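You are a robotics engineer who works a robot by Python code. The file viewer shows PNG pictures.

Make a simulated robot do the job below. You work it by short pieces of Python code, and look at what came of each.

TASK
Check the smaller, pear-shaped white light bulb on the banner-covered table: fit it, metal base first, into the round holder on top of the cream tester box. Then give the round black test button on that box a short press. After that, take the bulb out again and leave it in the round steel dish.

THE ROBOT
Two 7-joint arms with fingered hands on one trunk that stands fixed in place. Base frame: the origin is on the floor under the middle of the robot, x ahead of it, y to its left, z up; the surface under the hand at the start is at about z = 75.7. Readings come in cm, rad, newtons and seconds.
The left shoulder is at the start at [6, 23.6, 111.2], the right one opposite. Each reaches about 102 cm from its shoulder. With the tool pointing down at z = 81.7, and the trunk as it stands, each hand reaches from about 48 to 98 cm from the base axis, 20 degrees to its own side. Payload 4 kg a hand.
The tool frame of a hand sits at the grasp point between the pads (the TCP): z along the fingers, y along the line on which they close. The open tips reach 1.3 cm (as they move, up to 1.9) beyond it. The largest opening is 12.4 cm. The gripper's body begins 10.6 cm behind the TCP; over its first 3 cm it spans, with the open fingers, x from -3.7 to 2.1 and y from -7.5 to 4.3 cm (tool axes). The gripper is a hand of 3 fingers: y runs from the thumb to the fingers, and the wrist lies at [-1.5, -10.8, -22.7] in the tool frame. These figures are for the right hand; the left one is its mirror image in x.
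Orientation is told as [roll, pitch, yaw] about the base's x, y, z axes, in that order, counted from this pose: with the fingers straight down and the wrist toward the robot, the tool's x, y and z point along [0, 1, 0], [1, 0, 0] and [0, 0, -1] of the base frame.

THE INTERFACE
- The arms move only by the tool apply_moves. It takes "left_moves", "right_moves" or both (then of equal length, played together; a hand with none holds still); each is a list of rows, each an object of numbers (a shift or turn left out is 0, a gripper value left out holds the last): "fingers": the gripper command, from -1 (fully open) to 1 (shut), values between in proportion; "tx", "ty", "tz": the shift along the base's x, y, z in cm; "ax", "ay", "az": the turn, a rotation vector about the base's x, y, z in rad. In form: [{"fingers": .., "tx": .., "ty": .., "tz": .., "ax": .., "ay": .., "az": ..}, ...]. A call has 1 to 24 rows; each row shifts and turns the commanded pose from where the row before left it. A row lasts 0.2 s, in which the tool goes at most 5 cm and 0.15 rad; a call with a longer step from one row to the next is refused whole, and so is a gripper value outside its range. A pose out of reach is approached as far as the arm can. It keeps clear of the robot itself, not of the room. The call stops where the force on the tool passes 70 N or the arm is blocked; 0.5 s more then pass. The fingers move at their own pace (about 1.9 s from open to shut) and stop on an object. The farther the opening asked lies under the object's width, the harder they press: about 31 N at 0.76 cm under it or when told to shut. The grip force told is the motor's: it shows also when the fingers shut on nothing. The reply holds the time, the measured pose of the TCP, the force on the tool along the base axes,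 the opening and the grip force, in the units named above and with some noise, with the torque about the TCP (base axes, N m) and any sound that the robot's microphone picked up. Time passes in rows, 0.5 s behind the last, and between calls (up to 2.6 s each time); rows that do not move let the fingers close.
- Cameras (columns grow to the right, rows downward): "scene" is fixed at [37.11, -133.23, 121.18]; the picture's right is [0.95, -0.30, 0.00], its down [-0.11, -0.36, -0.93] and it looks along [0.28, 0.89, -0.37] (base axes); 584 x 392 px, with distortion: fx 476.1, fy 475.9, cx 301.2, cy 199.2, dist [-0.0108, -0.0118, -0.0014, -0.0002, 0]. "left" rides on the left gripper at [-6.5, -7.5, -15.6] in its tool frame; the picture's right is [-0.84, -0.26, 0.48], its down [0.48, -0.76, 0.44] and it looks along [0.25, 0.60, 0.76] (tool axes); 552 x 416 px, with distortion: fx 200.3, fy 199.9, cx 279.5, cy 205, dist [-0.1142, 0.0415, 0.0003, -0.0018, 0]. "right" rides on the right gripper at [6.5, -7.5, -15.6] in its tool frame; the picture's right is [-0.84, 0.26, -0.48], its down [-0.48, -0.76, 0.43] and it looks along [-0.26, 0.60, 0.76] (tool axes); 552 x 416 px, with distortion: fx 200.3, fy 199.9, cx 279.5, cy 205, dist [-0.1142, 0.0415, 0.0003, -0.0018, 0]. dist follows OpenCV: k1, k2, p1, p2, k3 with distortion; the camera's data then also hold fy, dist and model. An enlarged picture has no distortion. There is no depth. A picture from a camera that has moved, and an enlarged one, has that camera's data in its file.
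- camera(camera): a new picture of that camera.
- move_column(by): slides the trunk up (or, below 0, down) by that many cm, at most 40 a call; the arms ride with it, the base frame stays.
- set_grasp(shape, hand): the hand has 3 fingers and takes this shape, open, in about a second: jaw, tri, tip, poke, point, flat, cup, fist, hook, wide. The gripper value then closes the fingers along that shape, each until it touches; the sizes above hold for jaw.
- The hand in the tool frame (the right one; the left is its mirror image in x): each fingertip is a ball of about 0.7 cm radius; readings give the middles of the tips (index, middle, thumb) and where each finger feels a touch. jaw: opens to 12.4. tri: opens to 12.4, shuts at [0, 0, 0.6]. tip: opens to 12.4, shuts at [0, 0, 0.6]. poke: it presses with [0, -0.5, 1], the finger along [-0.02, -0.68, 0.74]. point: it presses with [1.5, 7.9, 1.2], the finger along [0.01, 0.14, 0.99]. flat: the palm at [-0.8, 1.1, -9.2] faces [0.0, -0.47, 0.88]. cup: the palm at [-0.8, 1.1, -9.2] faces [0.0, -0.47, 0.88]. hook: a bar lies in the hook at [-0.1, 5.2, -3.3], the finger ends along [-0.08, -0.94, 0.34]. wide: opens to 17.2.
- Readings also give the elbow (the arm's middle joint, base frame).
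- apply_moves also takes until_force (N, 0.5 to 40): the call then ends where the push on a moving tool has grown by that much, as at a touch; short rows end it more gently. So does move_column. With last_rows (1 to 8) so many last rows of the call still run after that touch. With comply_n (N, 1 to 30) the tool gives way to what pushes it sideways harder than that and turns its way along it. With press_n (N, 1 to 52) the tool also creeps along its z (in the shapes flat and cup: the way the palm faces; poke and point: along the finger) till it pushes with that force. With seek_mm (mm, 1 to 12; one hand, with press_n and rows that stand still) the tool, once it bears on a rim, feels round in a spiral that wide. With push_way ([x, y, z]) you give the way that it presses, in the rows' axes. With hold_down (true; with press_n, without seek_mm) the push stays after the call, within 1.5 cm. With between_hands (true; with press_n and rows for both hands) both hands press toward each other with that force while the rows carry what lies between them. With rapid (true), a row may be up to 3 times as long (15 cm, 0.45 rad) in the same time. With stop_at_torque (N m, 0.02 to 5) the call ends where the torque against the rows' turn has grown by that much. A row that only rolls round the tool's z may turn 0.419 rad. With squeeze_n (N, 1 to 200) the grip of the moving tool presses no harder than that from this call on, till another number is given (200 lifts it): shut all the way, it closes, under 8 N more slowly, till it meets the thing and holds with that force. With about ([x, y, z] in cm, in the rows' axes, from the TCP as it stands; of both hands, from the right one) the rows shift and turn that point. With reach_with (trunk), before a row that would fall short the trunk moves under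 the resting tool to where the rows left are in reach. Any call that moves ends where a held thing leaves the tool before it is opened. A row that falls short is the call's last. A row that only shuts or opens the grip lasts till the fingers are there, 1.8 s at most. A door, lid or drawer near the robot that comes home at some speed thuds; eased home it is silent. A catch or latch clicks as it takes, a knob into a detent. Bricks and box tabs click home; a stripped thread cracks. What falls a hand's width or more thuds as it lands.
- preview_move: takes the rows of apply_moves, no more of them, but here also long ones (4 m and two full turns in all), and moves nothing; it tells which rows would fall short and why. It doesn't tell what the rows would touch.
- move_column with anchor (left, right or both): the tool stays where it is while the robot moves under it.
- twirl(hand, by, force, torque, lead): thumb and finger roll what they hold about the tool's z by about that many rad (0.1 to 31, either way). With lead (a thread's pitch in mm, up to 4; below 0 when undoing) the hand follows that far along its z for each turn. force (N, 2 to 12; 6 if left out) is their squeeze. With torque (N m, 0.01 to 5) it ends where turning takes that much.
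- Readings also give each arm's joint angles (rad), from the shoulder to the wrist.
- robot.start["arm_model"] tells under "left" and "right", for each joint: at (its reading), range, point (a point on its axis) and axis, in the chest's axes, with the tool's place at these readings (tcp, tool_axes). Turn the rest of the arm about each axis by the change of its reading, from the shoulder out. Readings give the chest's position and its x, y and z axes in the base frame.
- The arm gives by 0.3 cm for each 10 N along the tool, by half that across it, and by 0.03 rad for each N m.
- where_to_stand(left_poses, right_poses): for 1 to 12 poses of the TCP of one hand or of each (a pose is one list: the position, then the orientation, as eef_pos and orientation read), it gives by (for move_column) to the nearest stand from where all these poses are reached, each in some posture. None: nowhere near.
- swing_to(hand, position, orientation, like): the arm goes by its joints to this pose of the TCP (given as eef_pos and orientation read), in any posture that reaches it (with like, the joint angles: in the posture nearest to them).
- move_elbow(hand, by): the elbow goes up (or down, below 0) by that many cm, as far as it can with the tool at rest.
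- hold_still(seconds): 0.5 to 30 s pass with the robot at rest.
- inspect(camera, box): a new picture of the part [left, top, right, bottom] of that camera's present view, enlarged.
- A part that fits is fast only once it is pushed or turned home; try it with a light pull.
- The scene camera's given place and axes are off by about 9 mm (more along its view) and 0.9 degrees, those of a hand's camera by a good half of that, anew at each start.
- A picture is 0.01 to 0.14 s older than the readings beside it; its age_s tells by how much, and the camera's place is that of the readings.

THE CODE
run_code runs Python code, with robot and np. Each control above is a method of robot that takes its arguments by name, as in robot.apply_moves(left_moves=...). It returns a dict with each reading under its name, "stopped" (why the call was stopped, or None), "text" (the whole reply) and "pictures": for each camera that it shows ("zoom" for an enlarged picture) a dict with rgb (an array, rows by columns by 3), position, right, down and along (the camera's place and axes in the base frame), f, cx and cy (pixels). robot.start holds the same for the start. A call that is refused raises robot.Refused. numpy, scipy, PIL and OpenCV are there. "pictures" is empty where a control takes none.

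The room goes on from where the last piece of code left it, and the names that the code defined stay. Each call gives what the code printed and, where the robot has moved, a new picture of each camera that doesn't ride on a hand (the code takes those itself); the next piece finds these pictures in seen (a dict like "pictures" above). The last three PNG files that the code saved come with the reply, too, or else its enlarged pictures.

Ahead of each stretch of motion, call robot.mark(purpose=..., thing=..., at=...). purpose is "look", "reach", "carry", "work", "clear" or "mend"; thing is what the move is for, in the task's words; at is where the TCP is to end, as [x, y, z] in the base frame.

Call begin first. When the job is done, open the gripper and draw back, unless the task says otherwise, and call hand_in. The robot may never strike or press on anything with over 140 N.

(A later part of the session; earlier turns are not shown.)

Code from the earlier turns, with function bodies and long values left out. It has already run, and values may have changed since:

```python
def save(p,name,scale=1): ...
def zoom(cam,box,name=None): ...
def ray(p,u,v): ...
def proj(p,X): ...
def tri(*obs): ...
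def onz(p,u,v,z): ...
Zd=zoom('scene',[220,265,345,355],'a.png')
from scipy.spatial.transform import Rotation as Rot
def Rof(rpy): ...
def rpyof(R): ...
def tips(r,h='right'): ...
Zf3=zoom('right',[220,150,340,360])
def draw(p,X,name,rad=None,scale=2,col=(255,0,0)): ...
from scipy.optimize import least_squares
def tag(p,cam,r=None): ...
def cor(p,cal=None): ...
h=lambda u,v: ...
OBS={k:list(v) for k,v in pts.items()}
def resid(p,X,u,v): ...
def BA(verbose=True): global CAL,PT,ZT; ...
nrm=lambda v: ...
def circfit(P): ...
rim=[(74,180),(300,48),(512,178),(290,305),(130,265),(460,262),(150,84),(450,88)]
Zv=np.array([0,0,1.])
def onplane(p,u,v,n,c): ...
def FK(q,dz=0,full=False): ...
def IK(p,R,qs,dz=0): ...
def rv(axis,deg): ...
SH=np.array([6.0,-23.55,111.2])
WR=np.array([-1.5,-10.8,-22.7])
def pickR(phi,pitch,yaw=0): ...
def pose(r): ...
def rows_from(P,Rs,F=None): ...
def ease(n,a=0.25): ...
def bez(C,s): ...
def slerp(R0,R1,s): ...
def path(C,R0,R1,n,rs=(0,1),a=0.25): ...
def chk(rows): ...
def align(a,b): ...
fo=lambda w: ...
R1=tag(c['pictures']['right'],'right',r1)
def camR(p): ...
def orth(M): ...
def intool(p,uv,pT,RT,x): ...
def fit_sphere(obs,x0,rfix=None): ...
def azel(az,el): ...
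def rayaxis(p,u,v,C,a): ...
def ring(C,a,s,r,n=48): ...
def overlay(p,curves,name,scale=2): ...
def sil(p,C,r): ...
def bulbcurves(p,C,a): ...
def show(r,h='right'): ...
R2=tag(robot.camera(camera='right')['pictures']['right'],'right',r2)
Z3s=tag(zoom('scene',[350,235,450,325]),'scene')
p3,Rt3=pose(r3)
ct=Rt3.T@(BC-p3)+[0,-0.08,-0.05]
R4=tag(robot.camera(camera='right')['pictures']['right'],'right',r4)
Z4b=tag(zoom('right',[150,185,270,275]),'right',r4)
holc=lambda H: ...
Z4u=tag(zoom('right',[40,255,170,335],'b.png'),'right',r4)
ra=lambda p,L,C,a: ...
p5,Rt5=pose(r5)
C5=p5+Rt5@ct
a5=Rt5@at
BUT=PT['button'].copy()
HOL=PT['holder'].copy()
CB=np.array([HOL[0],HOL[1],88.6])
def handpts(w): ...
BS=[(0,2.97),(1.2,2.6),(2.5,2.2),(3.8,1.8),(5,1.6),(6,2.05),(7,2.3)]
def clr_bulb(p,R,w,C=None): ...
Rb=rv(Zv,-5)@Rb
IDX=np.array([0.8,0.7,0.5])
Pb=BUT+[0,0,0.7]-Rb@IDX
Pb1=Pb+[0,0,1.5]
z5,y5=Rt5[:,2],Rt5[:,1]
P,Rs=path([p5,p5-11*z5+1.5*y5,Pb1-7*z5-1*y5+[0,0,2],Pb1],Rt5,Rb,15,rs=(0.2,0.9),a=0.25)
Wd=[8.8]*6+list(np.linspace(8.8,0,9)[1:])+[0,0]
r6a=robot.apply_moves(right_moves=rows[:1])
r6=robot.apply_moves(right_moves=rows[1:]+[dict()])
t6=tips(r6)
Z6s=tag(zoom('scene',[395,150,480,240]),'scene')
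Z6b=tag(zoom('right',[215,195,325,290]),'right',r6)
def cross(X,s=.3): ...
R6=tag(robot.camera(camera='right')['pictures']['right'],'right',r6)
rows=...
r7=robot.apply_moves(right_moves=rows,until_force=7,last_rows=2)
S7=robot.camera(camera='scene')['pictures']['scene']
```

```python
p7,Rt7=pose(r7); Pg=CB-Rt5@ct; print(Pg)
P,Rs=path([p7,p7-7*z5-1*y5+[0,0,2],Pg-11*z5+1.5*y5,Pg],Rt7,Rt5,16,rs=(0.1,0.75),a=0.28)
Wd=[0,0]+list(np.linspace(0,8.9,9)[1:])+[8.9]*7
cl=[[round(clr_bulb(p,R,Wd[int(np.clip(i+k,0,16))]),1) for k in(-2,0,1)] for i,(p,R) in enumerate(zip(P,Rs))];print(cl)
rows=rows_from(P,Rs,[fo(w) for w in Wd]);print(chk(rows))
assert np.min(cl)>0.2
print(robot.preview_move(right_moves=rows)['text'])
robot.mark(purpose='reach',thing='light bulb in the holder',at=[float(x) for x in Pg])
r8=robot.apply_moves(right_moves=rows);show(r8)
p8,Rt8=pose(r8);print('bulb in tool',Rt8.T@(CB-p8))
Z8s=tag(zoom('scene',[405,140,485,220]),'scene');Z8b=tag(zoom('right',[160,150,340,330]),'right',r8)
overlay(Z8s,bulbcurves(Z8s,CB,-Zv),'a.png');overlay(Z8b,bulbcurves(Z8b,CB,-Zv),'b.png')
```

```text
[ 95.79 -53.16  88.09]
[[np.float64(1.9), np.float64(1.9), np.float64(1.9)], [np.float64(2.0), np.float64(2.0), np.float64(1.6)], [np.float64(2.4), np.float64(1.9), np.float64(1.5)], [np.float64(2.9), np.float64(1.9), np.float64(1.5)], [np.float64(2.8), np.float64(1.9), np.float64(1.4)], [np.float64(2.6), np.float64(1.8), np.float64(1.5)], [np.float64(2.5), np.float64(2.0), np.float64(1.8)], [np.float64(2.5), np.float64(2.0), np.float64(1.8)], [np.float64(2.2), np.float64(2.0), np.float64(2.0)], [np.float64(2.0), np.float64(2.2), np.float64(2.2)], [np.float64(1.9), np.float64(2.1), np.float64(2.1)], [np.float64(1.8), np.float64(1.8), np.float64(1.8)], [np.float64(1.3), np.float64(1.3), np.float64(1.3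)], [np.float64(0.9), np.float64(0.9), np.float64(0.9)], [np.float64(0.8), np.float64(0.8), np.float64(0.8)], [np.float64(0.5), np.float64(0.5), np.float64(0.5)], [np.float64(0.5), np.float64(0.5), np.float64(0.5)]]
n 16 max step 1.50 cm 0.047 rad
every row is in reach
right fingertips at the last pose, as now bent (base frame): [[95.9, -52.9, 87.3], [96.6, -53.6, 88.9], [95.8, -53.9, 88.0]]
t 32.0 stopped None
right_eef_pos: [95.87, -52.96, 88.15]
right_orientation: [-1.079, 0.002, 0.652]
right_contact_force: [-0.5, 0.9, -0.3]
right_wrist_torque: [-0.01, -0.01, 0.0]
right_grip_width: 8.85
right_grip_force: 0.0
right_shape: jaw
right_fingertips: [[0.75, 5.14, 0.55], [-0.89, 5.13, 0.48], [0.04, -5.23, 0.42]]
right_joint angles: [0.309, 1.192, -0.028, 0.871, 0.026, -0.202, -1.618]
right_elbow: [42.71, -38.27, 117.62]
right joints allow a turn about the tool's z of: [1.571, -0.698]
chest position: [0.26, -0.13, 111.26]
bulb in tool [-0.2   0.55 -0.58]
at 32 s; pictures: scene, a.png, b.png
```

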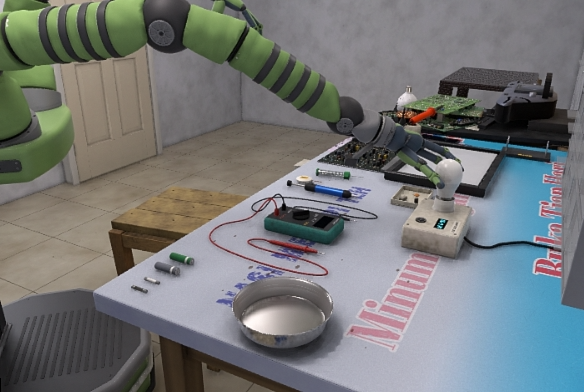

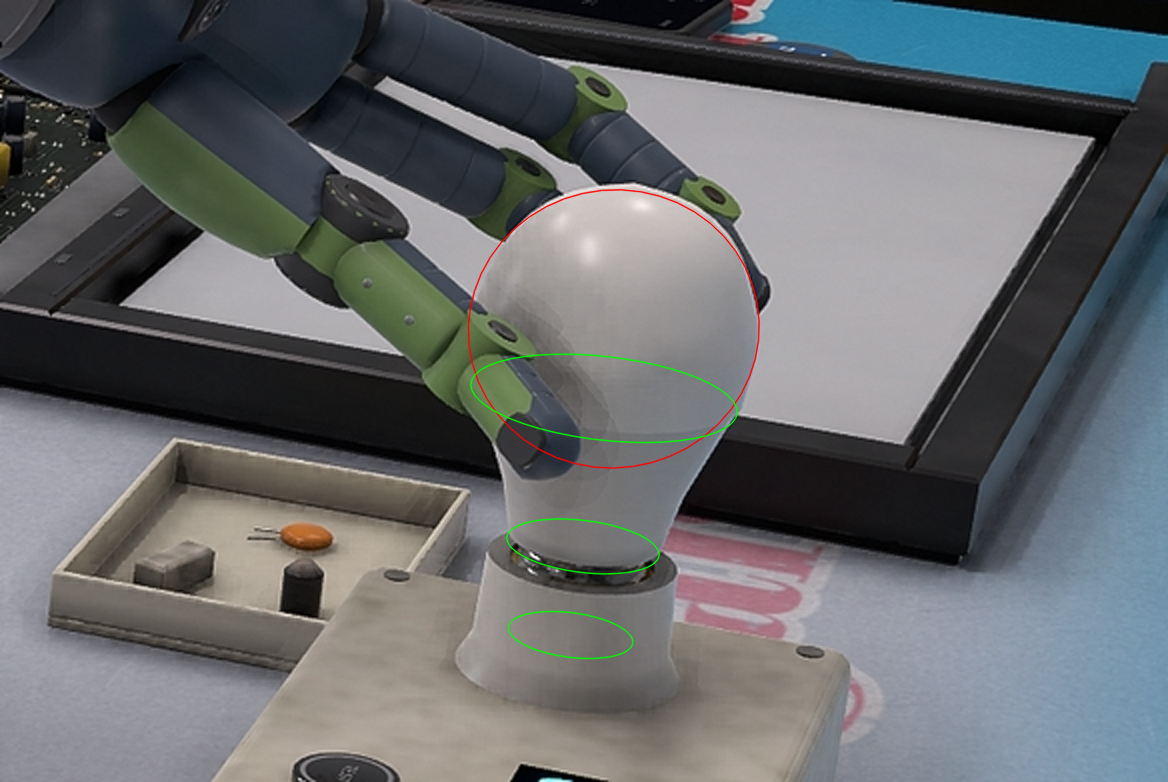

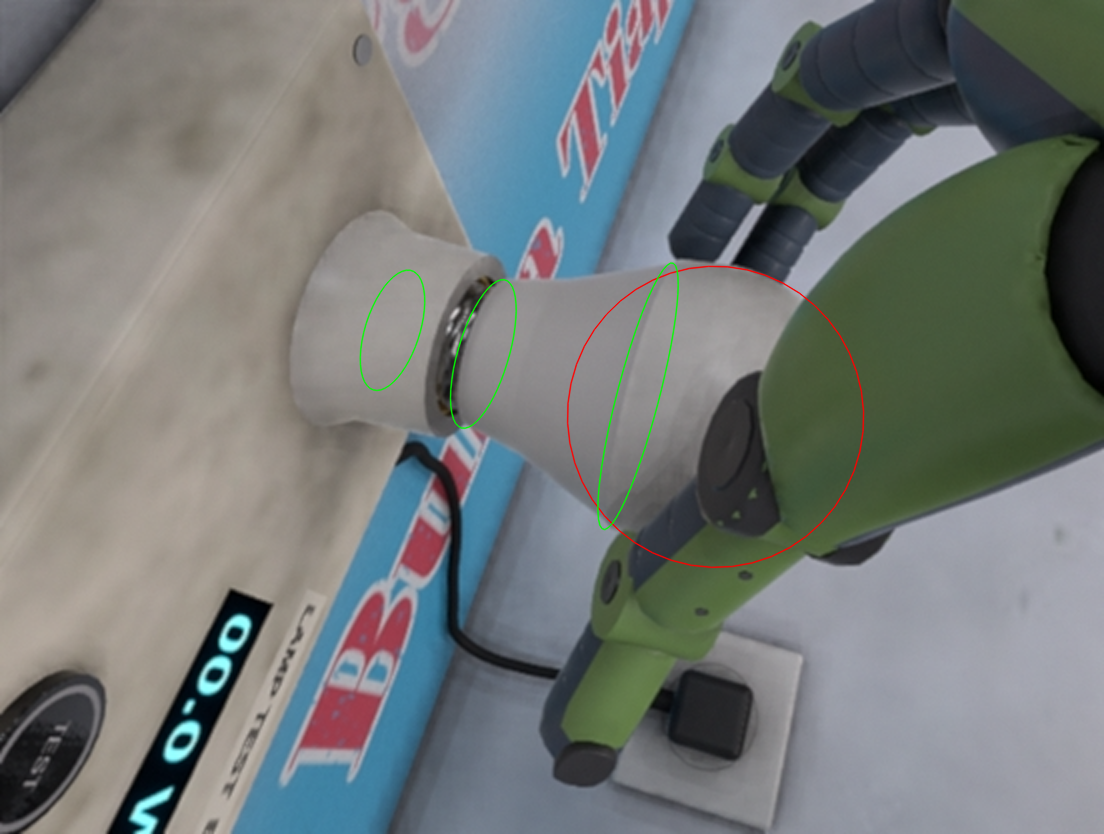

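```python
r9=robot.apply_moves(right_moves=[dict(fingers=1.0)],squeeze_n=12);show(r9)
if r9.get('right_touch') is not None and len(r9['right_touch'])==3 and 5.8<r9['right_grip_width']<7.2:
    robot.mark(purpose='carry',thing='light bulb out of the holder',at=[float(x) for x in p8+[0,0,4]])
    r10=robot.apply_moves(right_moves=[dict(tz=d) for d in (.15,.25,.35,.45,.5,.5,.5,.5,.5,.4)],until_force=12);show(r10)
    p10,Rt10=pose(r10);p9,Rt9=pose(r9);ct2=Rt9.T@(CB-p9);at2=Rt9.T@-Zv;print(ct2,at2)
    Z10s=tag(zoom('scene',[405,135,485,225]),'scene');Z10b=tag(zoom('right',[150,170,300,300]),'right',r10)
    for Z,n in((Z10s,'a.png'),(Z10b,'b.png')): overlay(Z,bulbcurves(Z,p10+Rt10@ct2,Rt10@at2)+holc(HOL),n)
```

```text
t 33.5 stopped None
right_eef_pos: [95.89, -52.96, 88.18]
right_orientation: [-1.079, 0.002, 0.652]
right_contact_force: [-0.5, 0.0, -0.4]
right_mean force: [0.16, -0.01, 0.14]
right_wrist_torque: [0.05, 0.0, 0.01]
right_grip_width: 6.56
right_grip_force: 12.3
right_shape: jaw
right_fingertips: [[0.8, 3.95, 0.45], [-0.85, 3.93, 0.48], [0.0, -4.02, 0.74]]
right_touch: [[0.73, 3.49, 0.52], [-0.66, 3.39, 0.36], [0.47, -1.93, -1.39]]
right_joint angles: [0.309, 1.192, -0.028, 0.871, 0.024, -0.202, -1.618]
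right_elbow: [42.3, -38.65, 117.82]
right joints allow a turn about the tool's z of: [1.571, -0.698]
chest position: [0.26, -0.13, 111.26]
t 35.9 stopped None
right_eef_pos: [95.77, -53.06, 92.36]
right_orientation: [-1.082, 0.005, 0.651]
right_contact_force: [-0.3, -0.3, -0.8]
right_wrist_torque: [0.0, -0.03, -0.02]
right_grip_width: 6.48
right_grip_force: 11.8
right_shape: jaw
right_fingertips: [[0.78, 3.96, 0.51], [-0.83, 3.86, 0.42], [-0.06, -4.0, 0.69]]
right_touch: [[0.67, 3.54, 0.48], [-0.73, 3.45, 0.54], [0.29, -1.91, -1.43]]
right_joint angles: [0.272, 1.121, -0.072, 0.911, 0.054, -0.169, -1.606]
right_elbow: [42.24, -38.13, 120.53]
right joints allow a turn about the tool's z of: [1.745, -0.698]
chest position: [0.26, -0.13, 111.26]
[-0.17  0.54 -0.58] [0.88 0.   0.47]
at 36 s; pictures: scene, a.png, b.png
```

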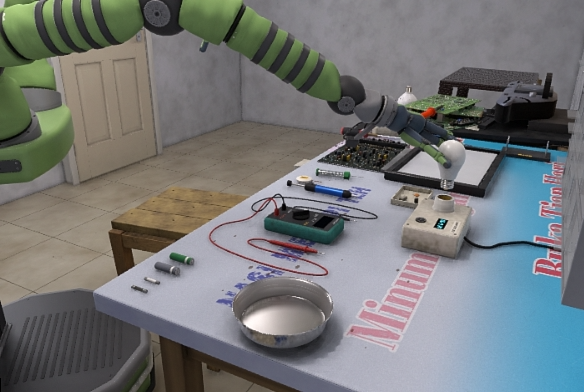

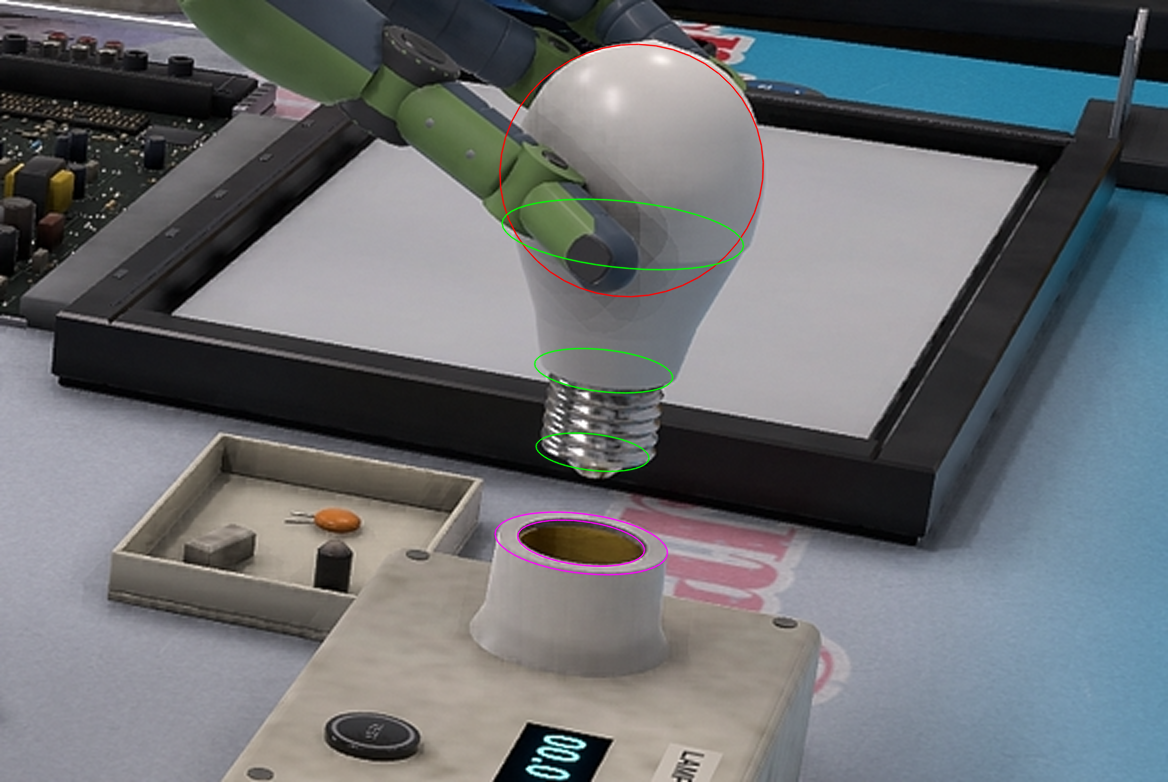

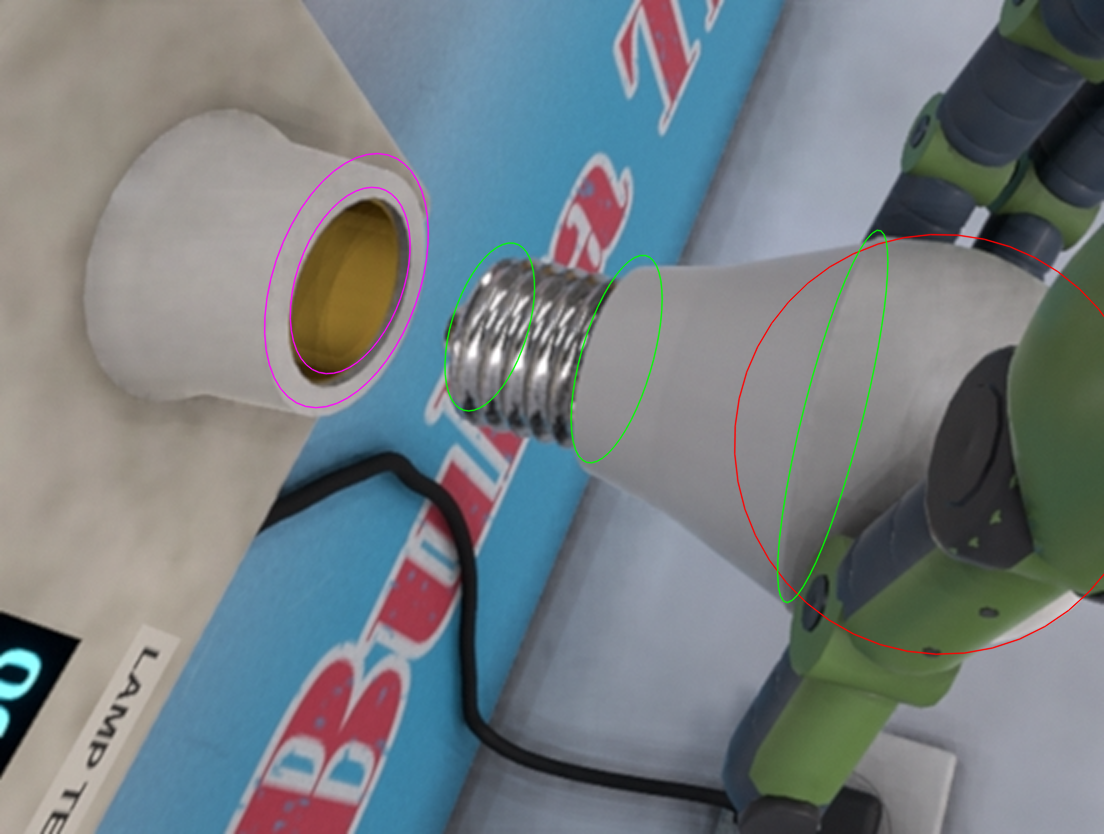

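```python
for z in (78.8,79.1,79.4): print(z,circfit([onz(cor(Zd),u,v,z) for u,v in rim]))
print('bottom outer',circfit([onz(cor(Zd),u,v,75.9) for u,v in [(290,361),(200,346),(400,340),(130,305),(460,300)]]))
for z in (75.8,76.0): print('bottom inner',z,circfit([onz(cor(Zd),u,v,z) for u,v in [(300,133),(200,152),(400,155),(115,235),(474,232)]]))
for z in (78.8,79.1,79.4): print('hand view rim',z,[round(float(np.linalg.norm(onz(cor(R1),*h(u,v),z)[:2]-[54.15,-73.85])),2) for u,v in [(503,828),(540,760),(635,712),(720,750),(775,828)]])
for z in (75.8,76.0,76.2):print('hand view floor',z,[round(float(np.linalg.norm(onz(cor(R1),*h(u,v),z)[:2]-[54.15,-73.85])),2) for u,v in [(517,828),(550,775),(620,742),(690,768),(724,828)]])
```

```text
78.8 (array([ 54.24, -73.43]), np.float64(7.66852125158255), np.float64(0.11947709046907917))
79.1 (array([ 54.12, -73.85]), np.float64(7.614058546524596), np.float64(0.11862855066248112))
79.4 (array([ 54.  , -74.27]), np.float64(7.559595841466705), np.float64(0.11778001085595591))
bottom outer (array([ 54.25, -73.42]), np.float64(6.790583898339079), np.float64(0.0163667022948637))
bottom inner 75.8 (array([ 54.24, -73.44]), np.float64(6.412963190160786), np.float64(0.06784289549769262))
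bottom inner 76.0 (array([ 54.16, -73.7 ]), np.float64(6.384612931126948), np.float64(0.06754297740932547))
hand view rim 78.8 [6.41, 6.93, 7.95, 8.8, 9.22]
hand view rim 79.1 [6.48, 6.98, 7.91, 8.65, 9.01]
hand view rim 79.4 [6.56, 7.04, 7.87, 8.51, 8.8]
hand view floor 75.8 [5.13, 5.64, 6.77, 8.1, 8.2]
hand view floor 76.0 [5.18, 5.68, 6.74, 8.01, 8.08]
hand view floor 76.2 [5.23, 5.71, 6.72, 7.93, 7.97]
at 36 s; pictures: none, as the robot has not moved
```

```python
DC=np.array([54.23,-73.45,75.85])
dishc=[(ring(DC,Zv,3.0,7.66,96),(255,0,0)),(ring(DC,Zv,0,6.4,96),(0,255,0))]
overlay(R1,dishc,'a.png');overlay(R2,dishc,'b.png');overlay(Zf3,dishc,'c.png')
```

```text
at 36 s; pictures: a.png, b.png, c.png
```

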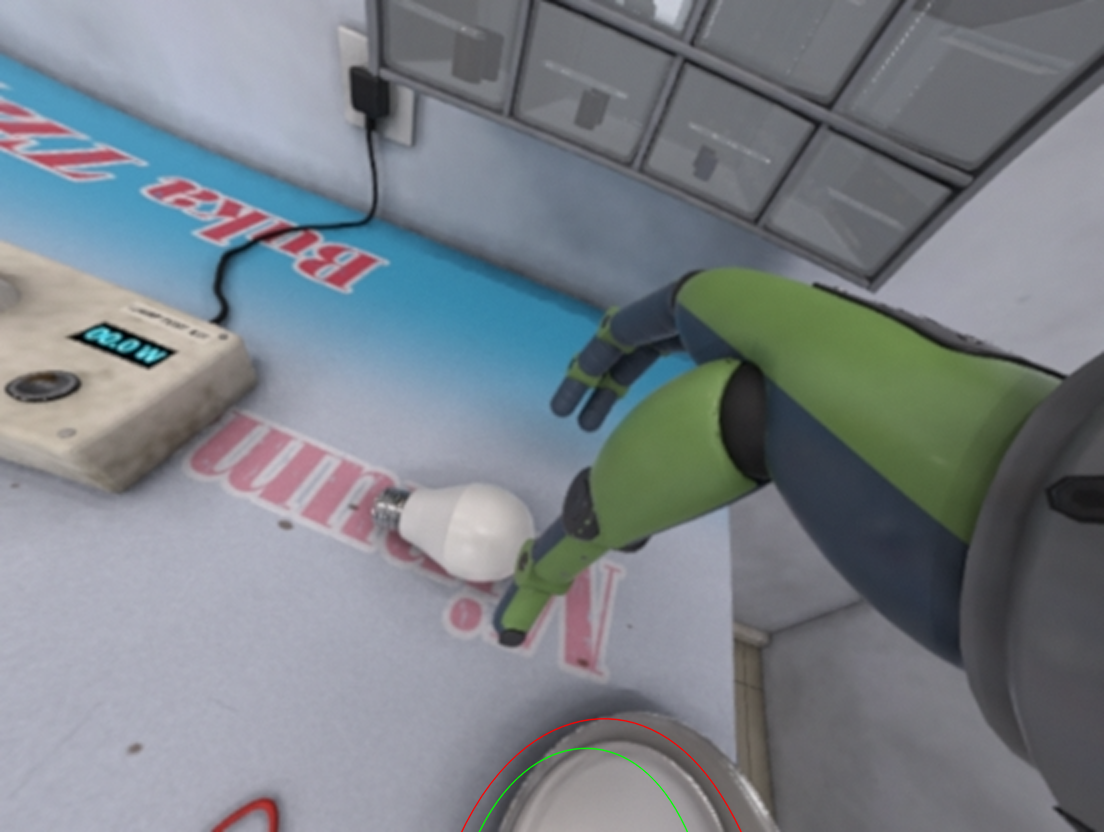

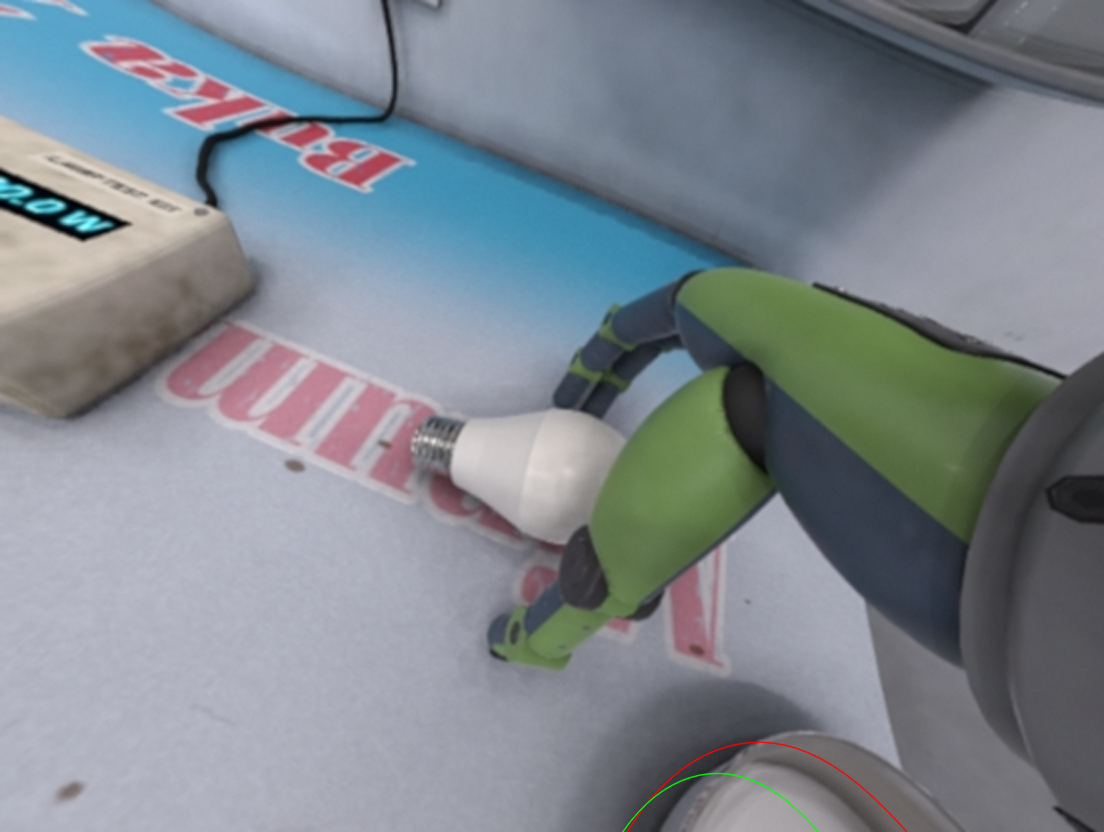

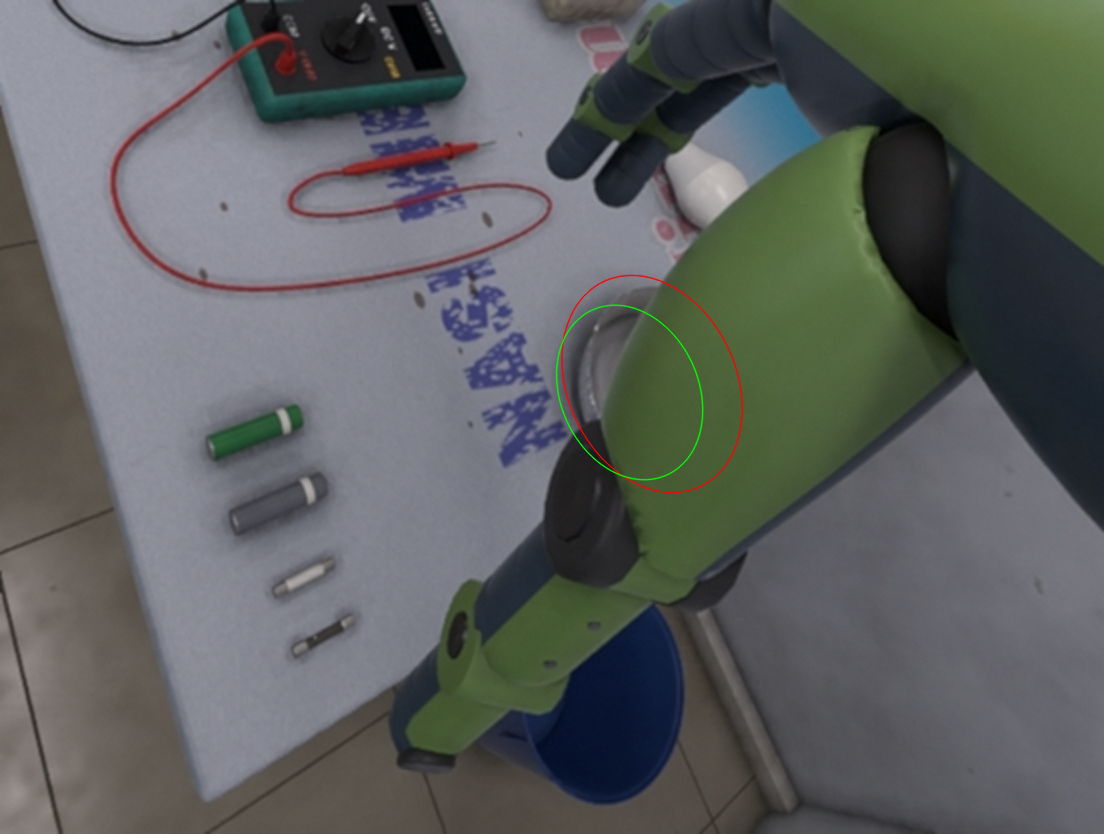

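```python
def fitcirc(obs,x0):
    f=lambda x:[np.linalg.norm(onz(cor(p),u,v,x[2])[:2]-x[:2])-x[3] for p,u,v in obs]
    s=least_squares(f,x0);return s.x,np.round(s.fun,2)
rimo=[(Zd,u,v) for u,v in rim]+[(R1,*h(u,v)) for u,v in [(503,828),(540,760),(635,712),(720,750),(775,828)]]+[(R2,*h(u,v)) for u,v in [(810,732),(720,775),(900,768),(958,828)]]+[(Zf3,*h(u,v)) for u,v in[(583,370),(605,308),(650,288)]]
xr,e=fitcirc(rimo,[54,-74,80,7.5]);print(xr,e)
flo=[(Zd,u,v) for u,v in [(300,133),(200,152),(400,155),(115,235),(474,232)]]+[(R1,*h(u,v)) for u,v in [(517,828),(550,775),(620,742),(690,768),(724,828)]]+[(R2,*h(u,v)) for u,v in [(770,762),(830,785),(880,828)]]
xf,e=fitcirc(flo,[54,-74,77,6.3]);print(xf,e)
dishc=[(ring(xr[:3],Zv,0,xr[3],96),(255,0,0)),(ring(xf[:3],Zv,0,xf[3],96),(0,255,0))]
Zd2=tag(zoom('scene',[225,270,340,360]),'scene')
overlay(R1,dishc,'a.png');overlay(R2,dishc,'b.png');overlay(Zd2,dishc+[(ring(np.r_[xr[:2],75.7],Zv,0,5.5,96),(0,255,255))],'c.png')
```

```text
[ 53.83 -74.83  79.78   7.53] [-0.03  0.12 -0.06 -0.12 -0.05  0.02 -0.09 -0.08 -0.12  0.03  0.02 -0.02
  0.    0.13  0.04  0.2  -0.03  0.25  0.01 -0.22]
[ 53.8  -75.16  77.05   6.31] [ 0.08 -0.01 -0.08 -0.02 -0.1   0.06  0.01 -0.14  0.12 -0.17  0.08  0.03
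  0.14]
at 36 s; pictures: a.png, b.png, c.png
```

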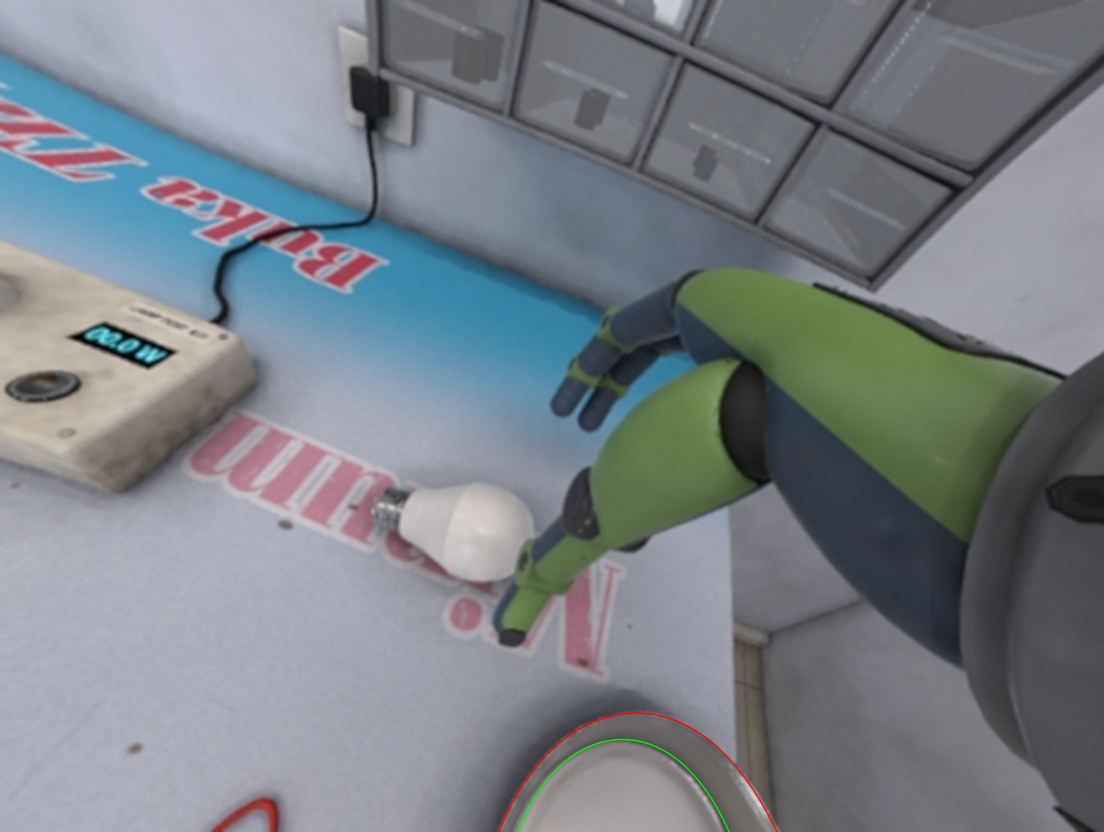

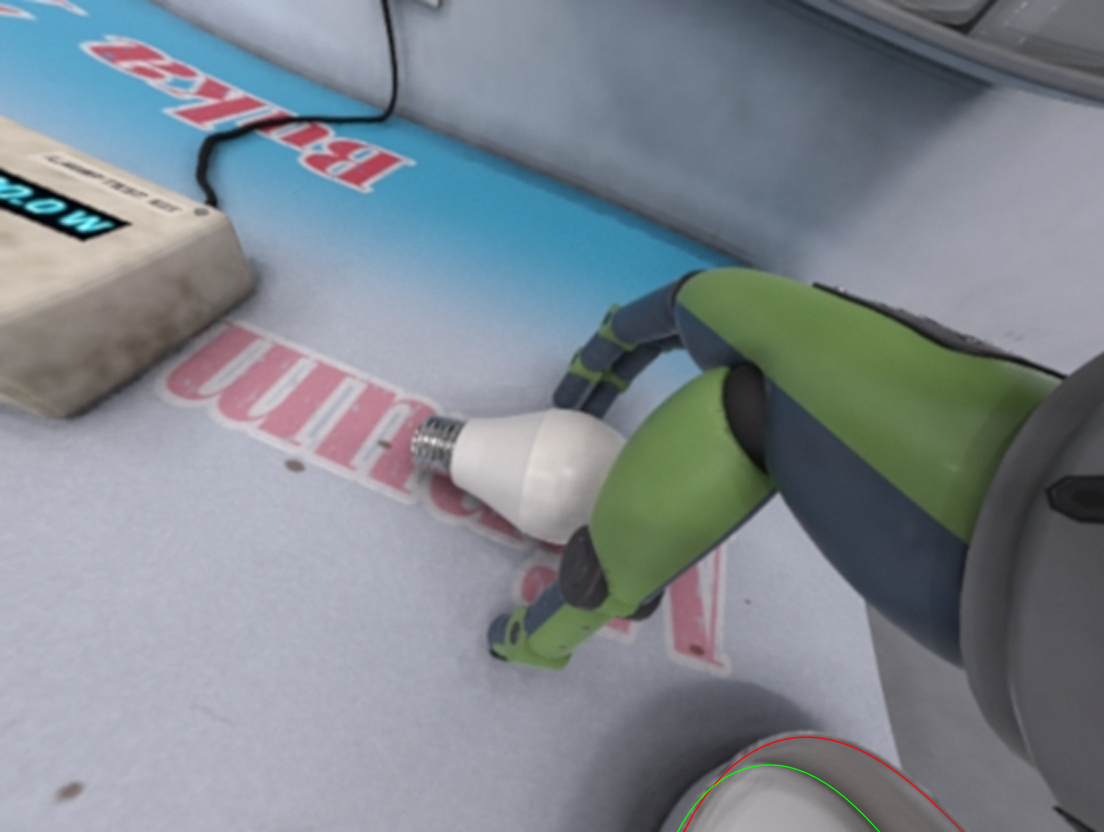

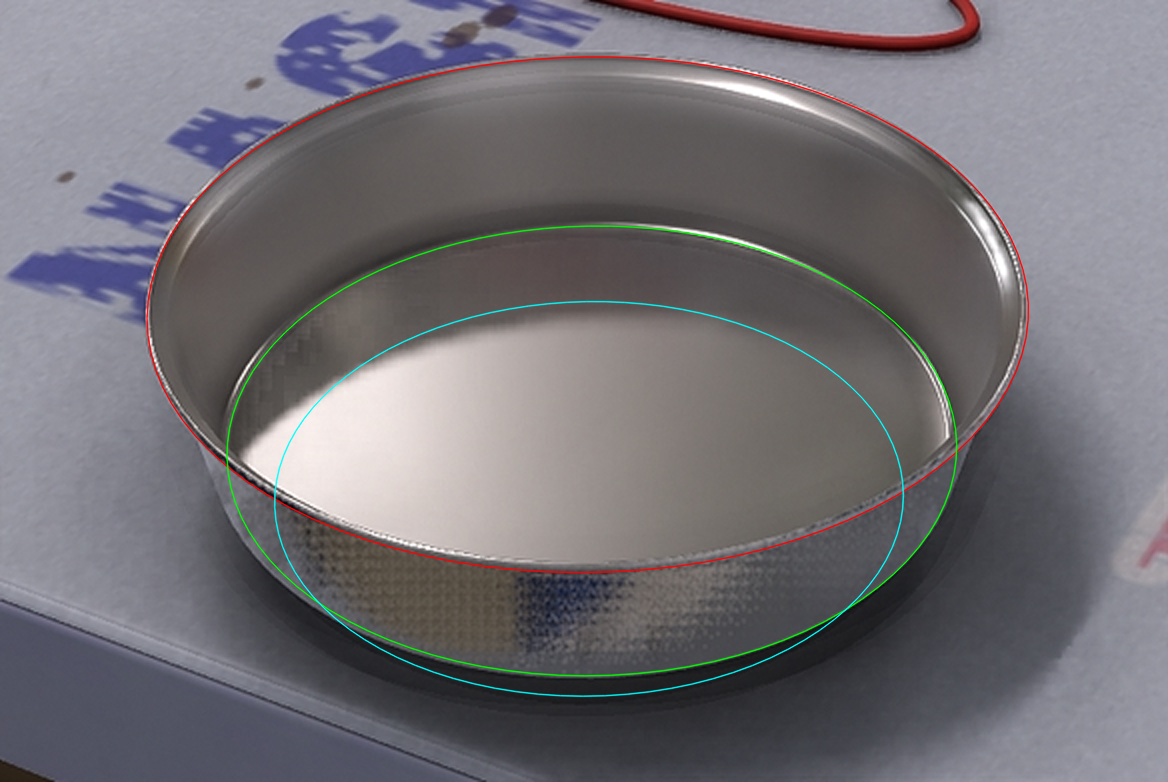

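```python
DC=np.array([53.82,-74.95,0])
wall=np.array([(6.3+(7.1-6.3)*t,76.9+(79.6-76.9)*t) for t in np.linspace(0,1,15)]+[(7.3,79.85),(7.55,79.85)])
def clr_dish(X,r):
    rz=np.c_[np.linalg.norm(X[:,:2]-DC[:2],axis=1),X[:,2]]
    return (np.linalg.norm(rz[:,None]-wall[None],axis=2).min(1)-r)
ct2=np.array([-0.2,0.55,-0.6]);at2=nrm([0.88,-0.02,0.475])
BSP=np.array([(0,2.97),(1.2,2.6),(2.5,2.2),(3.8,1.8),(4.6,1.55),(6,1.33),(6.6,1.3),(7.55,.45)])
def placeR(az,pitch,el=-13):
    a=azel(az,el);R=align(Rt10@at2,a)@Rt10
    best=min(np.arange(-180,180,.5),key=lambda t:abs(np.degrees(np.arcsin((rv(a,t)@R)[2,1]))-pitch)+(100 if (rv(a,t)@R)[2,2]>0 else 0))
    return rv(a,best)@R,a
res=[]
for pitch in (-10,-5,0,5,10,15):
    R,a=placeR(60,pitch);hd=nrm([a[0],a[1],0]);sd=np.cross(hd,Zv)
    best=None
    for off in np.arange(-3,-1.0,.1):
        for lat in np.arange(-1.5,1.6,.1):
            v=[]
            for zc in (79.4,79.9):
                C=DC+off*hd+lat*sd+[0,0,zc];p=C-R@ct2;Q,r=handpts(7.5);X=p+Q@R.T
                v.append((clr_dish(X,r).min(),clr_dish(C+np.outer(BSP[:,0],a),BSP[:,1]).min(),(X[:,2]-r).min()-(zc-3)))
            v=np.min(v,0);s=min(v[0],v[1]+.2)
            if best is None or s>best[0]: best=(round(s,2),round(off,1),round(lat,1),v)
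    print(pitch,best)
q=np.array(r10['right_joint angles'])
for az in (30,45,60,75,90):
    R,a=placeR(az,5);p=DC+[0,0,79.9]-2*a*[1,1,0]-R@ct2;qq=q
    for s in np.linspace(0,1,8)[1:]: qq,e=IK(bez([p10,p10+[-10,-8,3],p+[0,0,14],p],s),slerp(Rt10,R,s),qq)
    print(az,round(np.degrees(Rot.from_matrix(R@Rt10.T).magnitude())),qq,round(e,2),'wrist',p+R@WR,'elbow',FK(qq,full=True)[2][3])
```

```text
-10 (np.float64(-0.01), np.float64(-1.2), np.float64(-0.9), array([-0.01, -0.14,  0.41]))
-5 (np.float64(0.14), np.float64(-1.3), np.float64(-0.6), array([ 0.14, -0.01,  0.72]))
0 (np.float64(0.23), np.float64(-1.4), np.float64(-0.4), array([0.23, 0.1 , 1.03]))
5 (np.float64(0.32), np.float64(-1.5), np.float64(-0.2), array([0.32, 0.2 , 0.58]))
10 (np.float64(0.48), np.float64(-1.6), np.float64(0.0), array([0.48, 0.3 , 0.16]))
15 (np.float64(0.69), np.float64(-1.8), np.float64(0.2), array([ 0.7 ,  0.49, -0.25]))
30 116 [ 1.18  0.7   0.33  1.69  0.4  -0.29 -0.48] 0.0 wrist [ 39.43 -68.14  99.82] elbow [ 18.05 -57.47 128.47]
45 106 [ 1.37  0.78  0.55  1.6   0.29 -0.09 -0.71] 0.0 wrist [ 38.1  -72.06  99.78] elbow [ 14.1 -59.9 125.6]
60 97 [ 1.42  0.84  0.61  1.46  0.33  0.17 -1.01] 0.0 wrist [ 37.84 -76.21  99.74] elbow [ 13.18 -60.95 123.19]
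75 89 [ 1.34  0.89  0.52  1.27  0.38  0.48 -1.21] 0.0 wrist [ 38.8  -80.31  99.8 ] elbow [ 15.37 -60.99 121.45]
90 83 [ 1.26  0.97  0.44  1.04  0.35  0.79 -1.33] 0.0 wrist [ 40.63 -84.03  99.75] elbow [ 18.2  -60.87 118.51]
at 36 s; pictures: none, as the robot has not moved
```

```python
Rd,ad=placeR(60,8,-10.5);hd=nrm([ad[0],ad[1],0]);sd=np.cross(hd,Zv)
Cd=DC-1.75*hd-0.1*sd+[0,0,79.9];Pd=Cd-Rd@ct2;Pd1=Pd+[0,0,3.6]
Q,r_=handpts(7.3);X=Pd+Q@Rd.T;print(clr_dish(X,r_).min(),clr_dish(Cd+np.outer(BSP[:,0],ad),BSP[:,1]).min(),(X[:,2]-r_).min())
P,Rs=path([p10,p10+[-8,-5,5],Pd1+[0,0,13],Pd1],Rt10,Rd,19,rs=(0.03,0.85),a=0.27)
rows=rows_from(P,Rs);print(chk(rows))
for p,R in list(zip(P,Rs))[::3]: print('tip',p+R@(ct2+7.9*at2),'cam',p+R@[6.5,-7.5,-15.6])
pv=robot.preview_move(right_moves=rows)['text'];print(pv)
if pv.startswith('every row'):
    robot.mark(purpose='carry',thing='light bulb into the round steel dish',at=[float(x) for x in Pd])
    r11=robot.apply_moves(right_moves=rows+[dict()]);show(r11);print(Pd1,rpyof(Rd))
    p11,Rt11=pose(r11);C11=p11+Rt11@ct2;a11=Rt11@at2;print('centre',C11,'goal',Cd,a11)
    Z11s=tag(zoom('scene',[215,230,355,360]),'scene');Z11b=tag(zoom('right',[150,140,380,370]),'right',r11)
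    for Z,n in((Z11s,'a.png'),(Z11b,'b.png')): overlay(Z,bulbcurves(Z,C11,a11)+dishc,n)
```

```text
0.6879081595359985 0.6115478016249225 77.26518886223047
n 19 max step 3.52 cm 0.135 rad
tip [ 95.82 -52.54  84.92] cam [ 79.61 -44.22  93.98]
tip [ 92.18 -53.99  86.45] cam [ 76.44 -45.66  96.29]
tip [ 83.93 -56.5   88.41] cam [ 69.7  -48.89 100.81]
tip [ 75.55 -59.61  89.7 ] cam [ 62.63 -53.91 104.35]
tip [ 67.53 -63.47  90.12] cam [ 55.41 -60.54 106.2 ]
tip [ 60.17 -67.94  88.29] cam [ 48.21 -68.05 104.76]
tip [ 56.76 -69.68  82.6 ] cam [ 44.81 -69.78  99.06]
every row is in reach
right fingertips at the last pose, as now bent (base frame): [[56.5, -77.0, 83.2], [55.7, -78.4, 82.7], [49.5, -73.8, 81.6]]
t 40.3 stopped None
right_eef_pos: [52.55, -75.84, 83.01]
right_orientation: [0.307, -0.143, -0.517]
right_contact_force: [-0.1, 0.0, 0.3]
right_wrist_torque: [-0.01, 0.03, -0.02]
right_grip_width: 6.33
right_grip_force: 12.1
right_shape: jaw
right_fingertips: [[0.78, 3.96, 0.51], [-0.83, 3.86, 0.42], [0.0, -4.05, 0.68]]
right_touch: [[0.66, 3.44, 0.56], [-0.7, 3.29, 0.52], [0.41, -1.9, -1.41]]
right_joint angles: [1.492, 0.794, 0.698, 1.51, 0.471, 0.19, -1.154]
right_elbow: [10.77, -60.66, 124.95]
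right joints allow a turn about the tool's z of: [0.698, -1.571]
chest position: [0.23, -0.23, 111.12]
[ 52.63 -75.86  82.92] [ 0.31 -0.14 -0.52]
centre [ 52.78 -76.4   83.59] goal [ 52.86 -76.42  79.9 ] [ 0.49  0.85 -0.19]
at 40 s; pictures: scene, a.png, b.png
```

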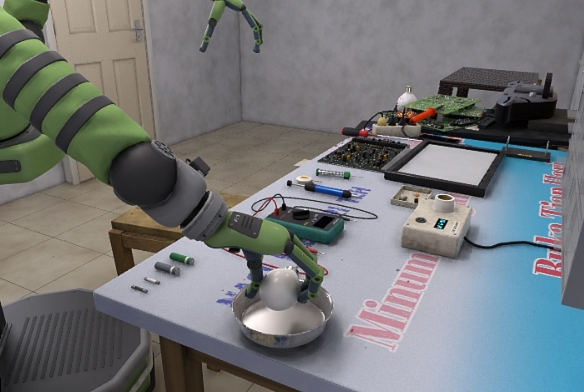

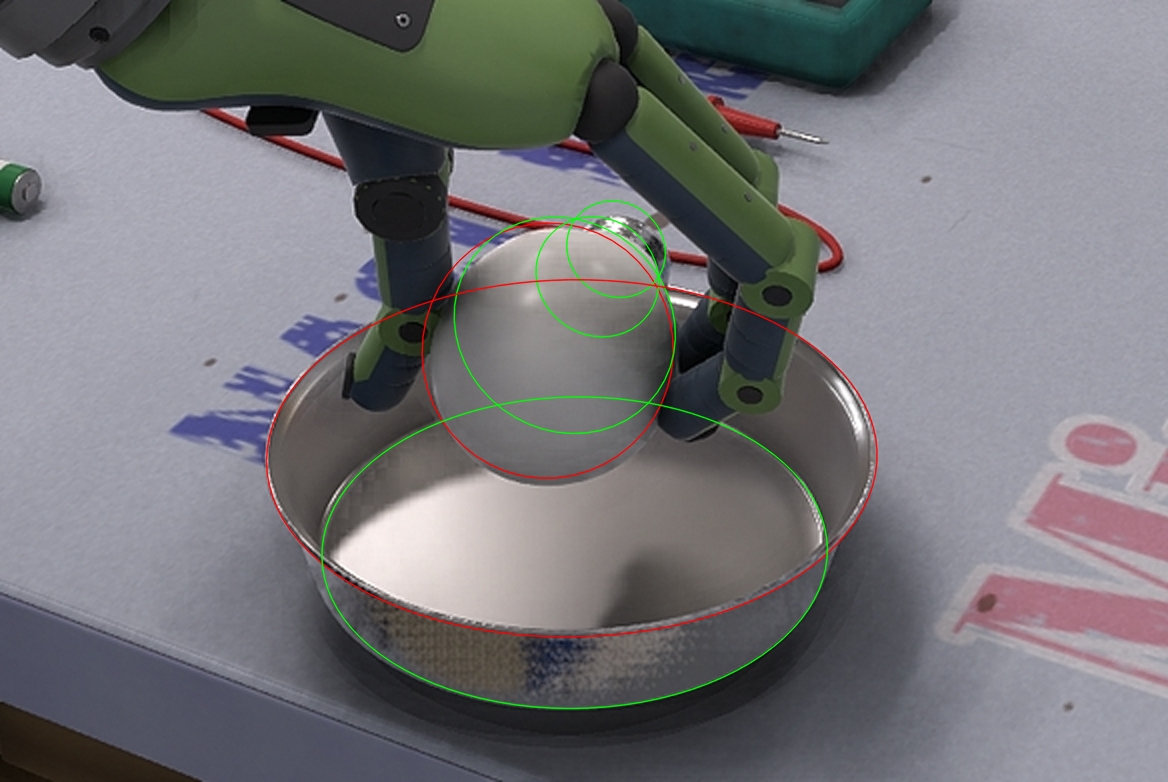

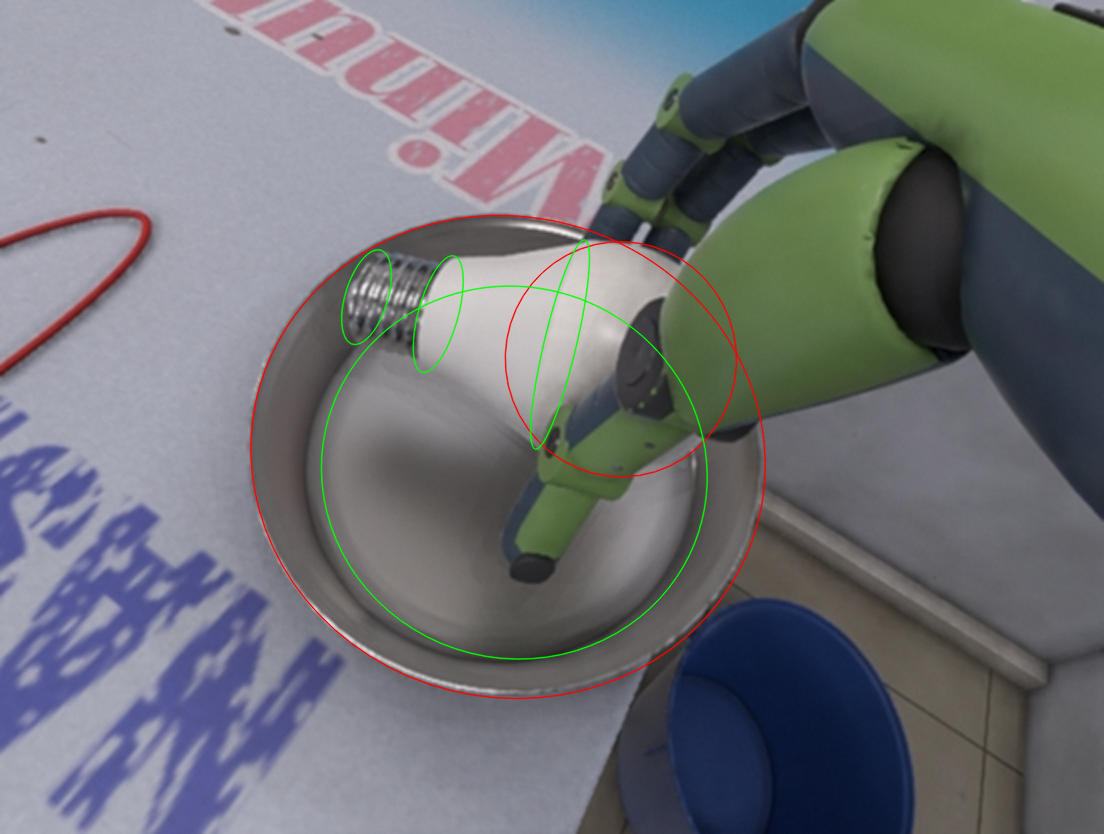

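```python
rows=[dict(tz=-d,tx=-0.01,ty=-0.02) for d in (.4,.5,.5,.5,.45,.35,.25)]+[dict(tz=-.15)]*13
r12=robot.apply_moves(right_moves=rows,until_force=2.5);show(r12)
p12,Rt12=pose(r12);C12=p12+Rt12@ct2;a12=Rt12@at2;print('centre',C12,'tips',tips(r12))
Q,r_=handpts(7.5);X=p12+Q@Rt12.T;print('clear open',clr_dish(X,r_).min())
Z12s=tag(zoom('scene',[215,240,355,360],'a.png'),'scene');Z12b=tag(zoom('right',[150,140,380,370]),'right',r12)
overlay(Z12b,bulbcurves(Z12b,C12,a12)+dishc,'b.png')
```

```text
t 43.1 stopped stopped in row 12 (right hand): the force on the tool changed by as much as was asked; the commanded pose now lies on the row's line, as far along as the tool got
right_eef_pos: [52.44, -76.07, 79.78]
right_orientation: [0.31, -0.149, -0.517]
right_contact_force: [1.0, -1.5, 0.5]
right_wrist_torque: [0.0, -0.03, 0.01]
right_grip_width: 6.43
right_grip_force: 11.4
right_shape: jaw
right_fingertips: [[0.88, 3.84, 0.4], [-0.83, 3.86, 0.42], [0.0, -4.05, 0.68]]
right_touch: [[0.78, 3.39, 0.49], [-0.74, 3.38, 0.5], [0.39, -1.95, -1.35]]
right_joint angles: [1.51, 0.874, 0.728, 1.485, 0.449, 0.162, -1.194]
right_elbow: [10.92, -61.58, 121.82]
right joints allow a turn about the tool's z of: [0.698, -1.571]
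chest position: [0.22, -0.23, 111.12]
stopped in row 12 (right hand): the force on the tool changed by as much as was asked; the commanded pose now lies on the row's line, as far along as the tool got
centre [ 52.66 -76.63  80.37] tips [[ 56.23 -77.12  80.24]
 [ 55.52 -78.58  79.71]
 [ 49.14 -73.96  78.54]]
clear open 0.6024753202167534
at 43 s; pictures: scene, a.png, b.png
```

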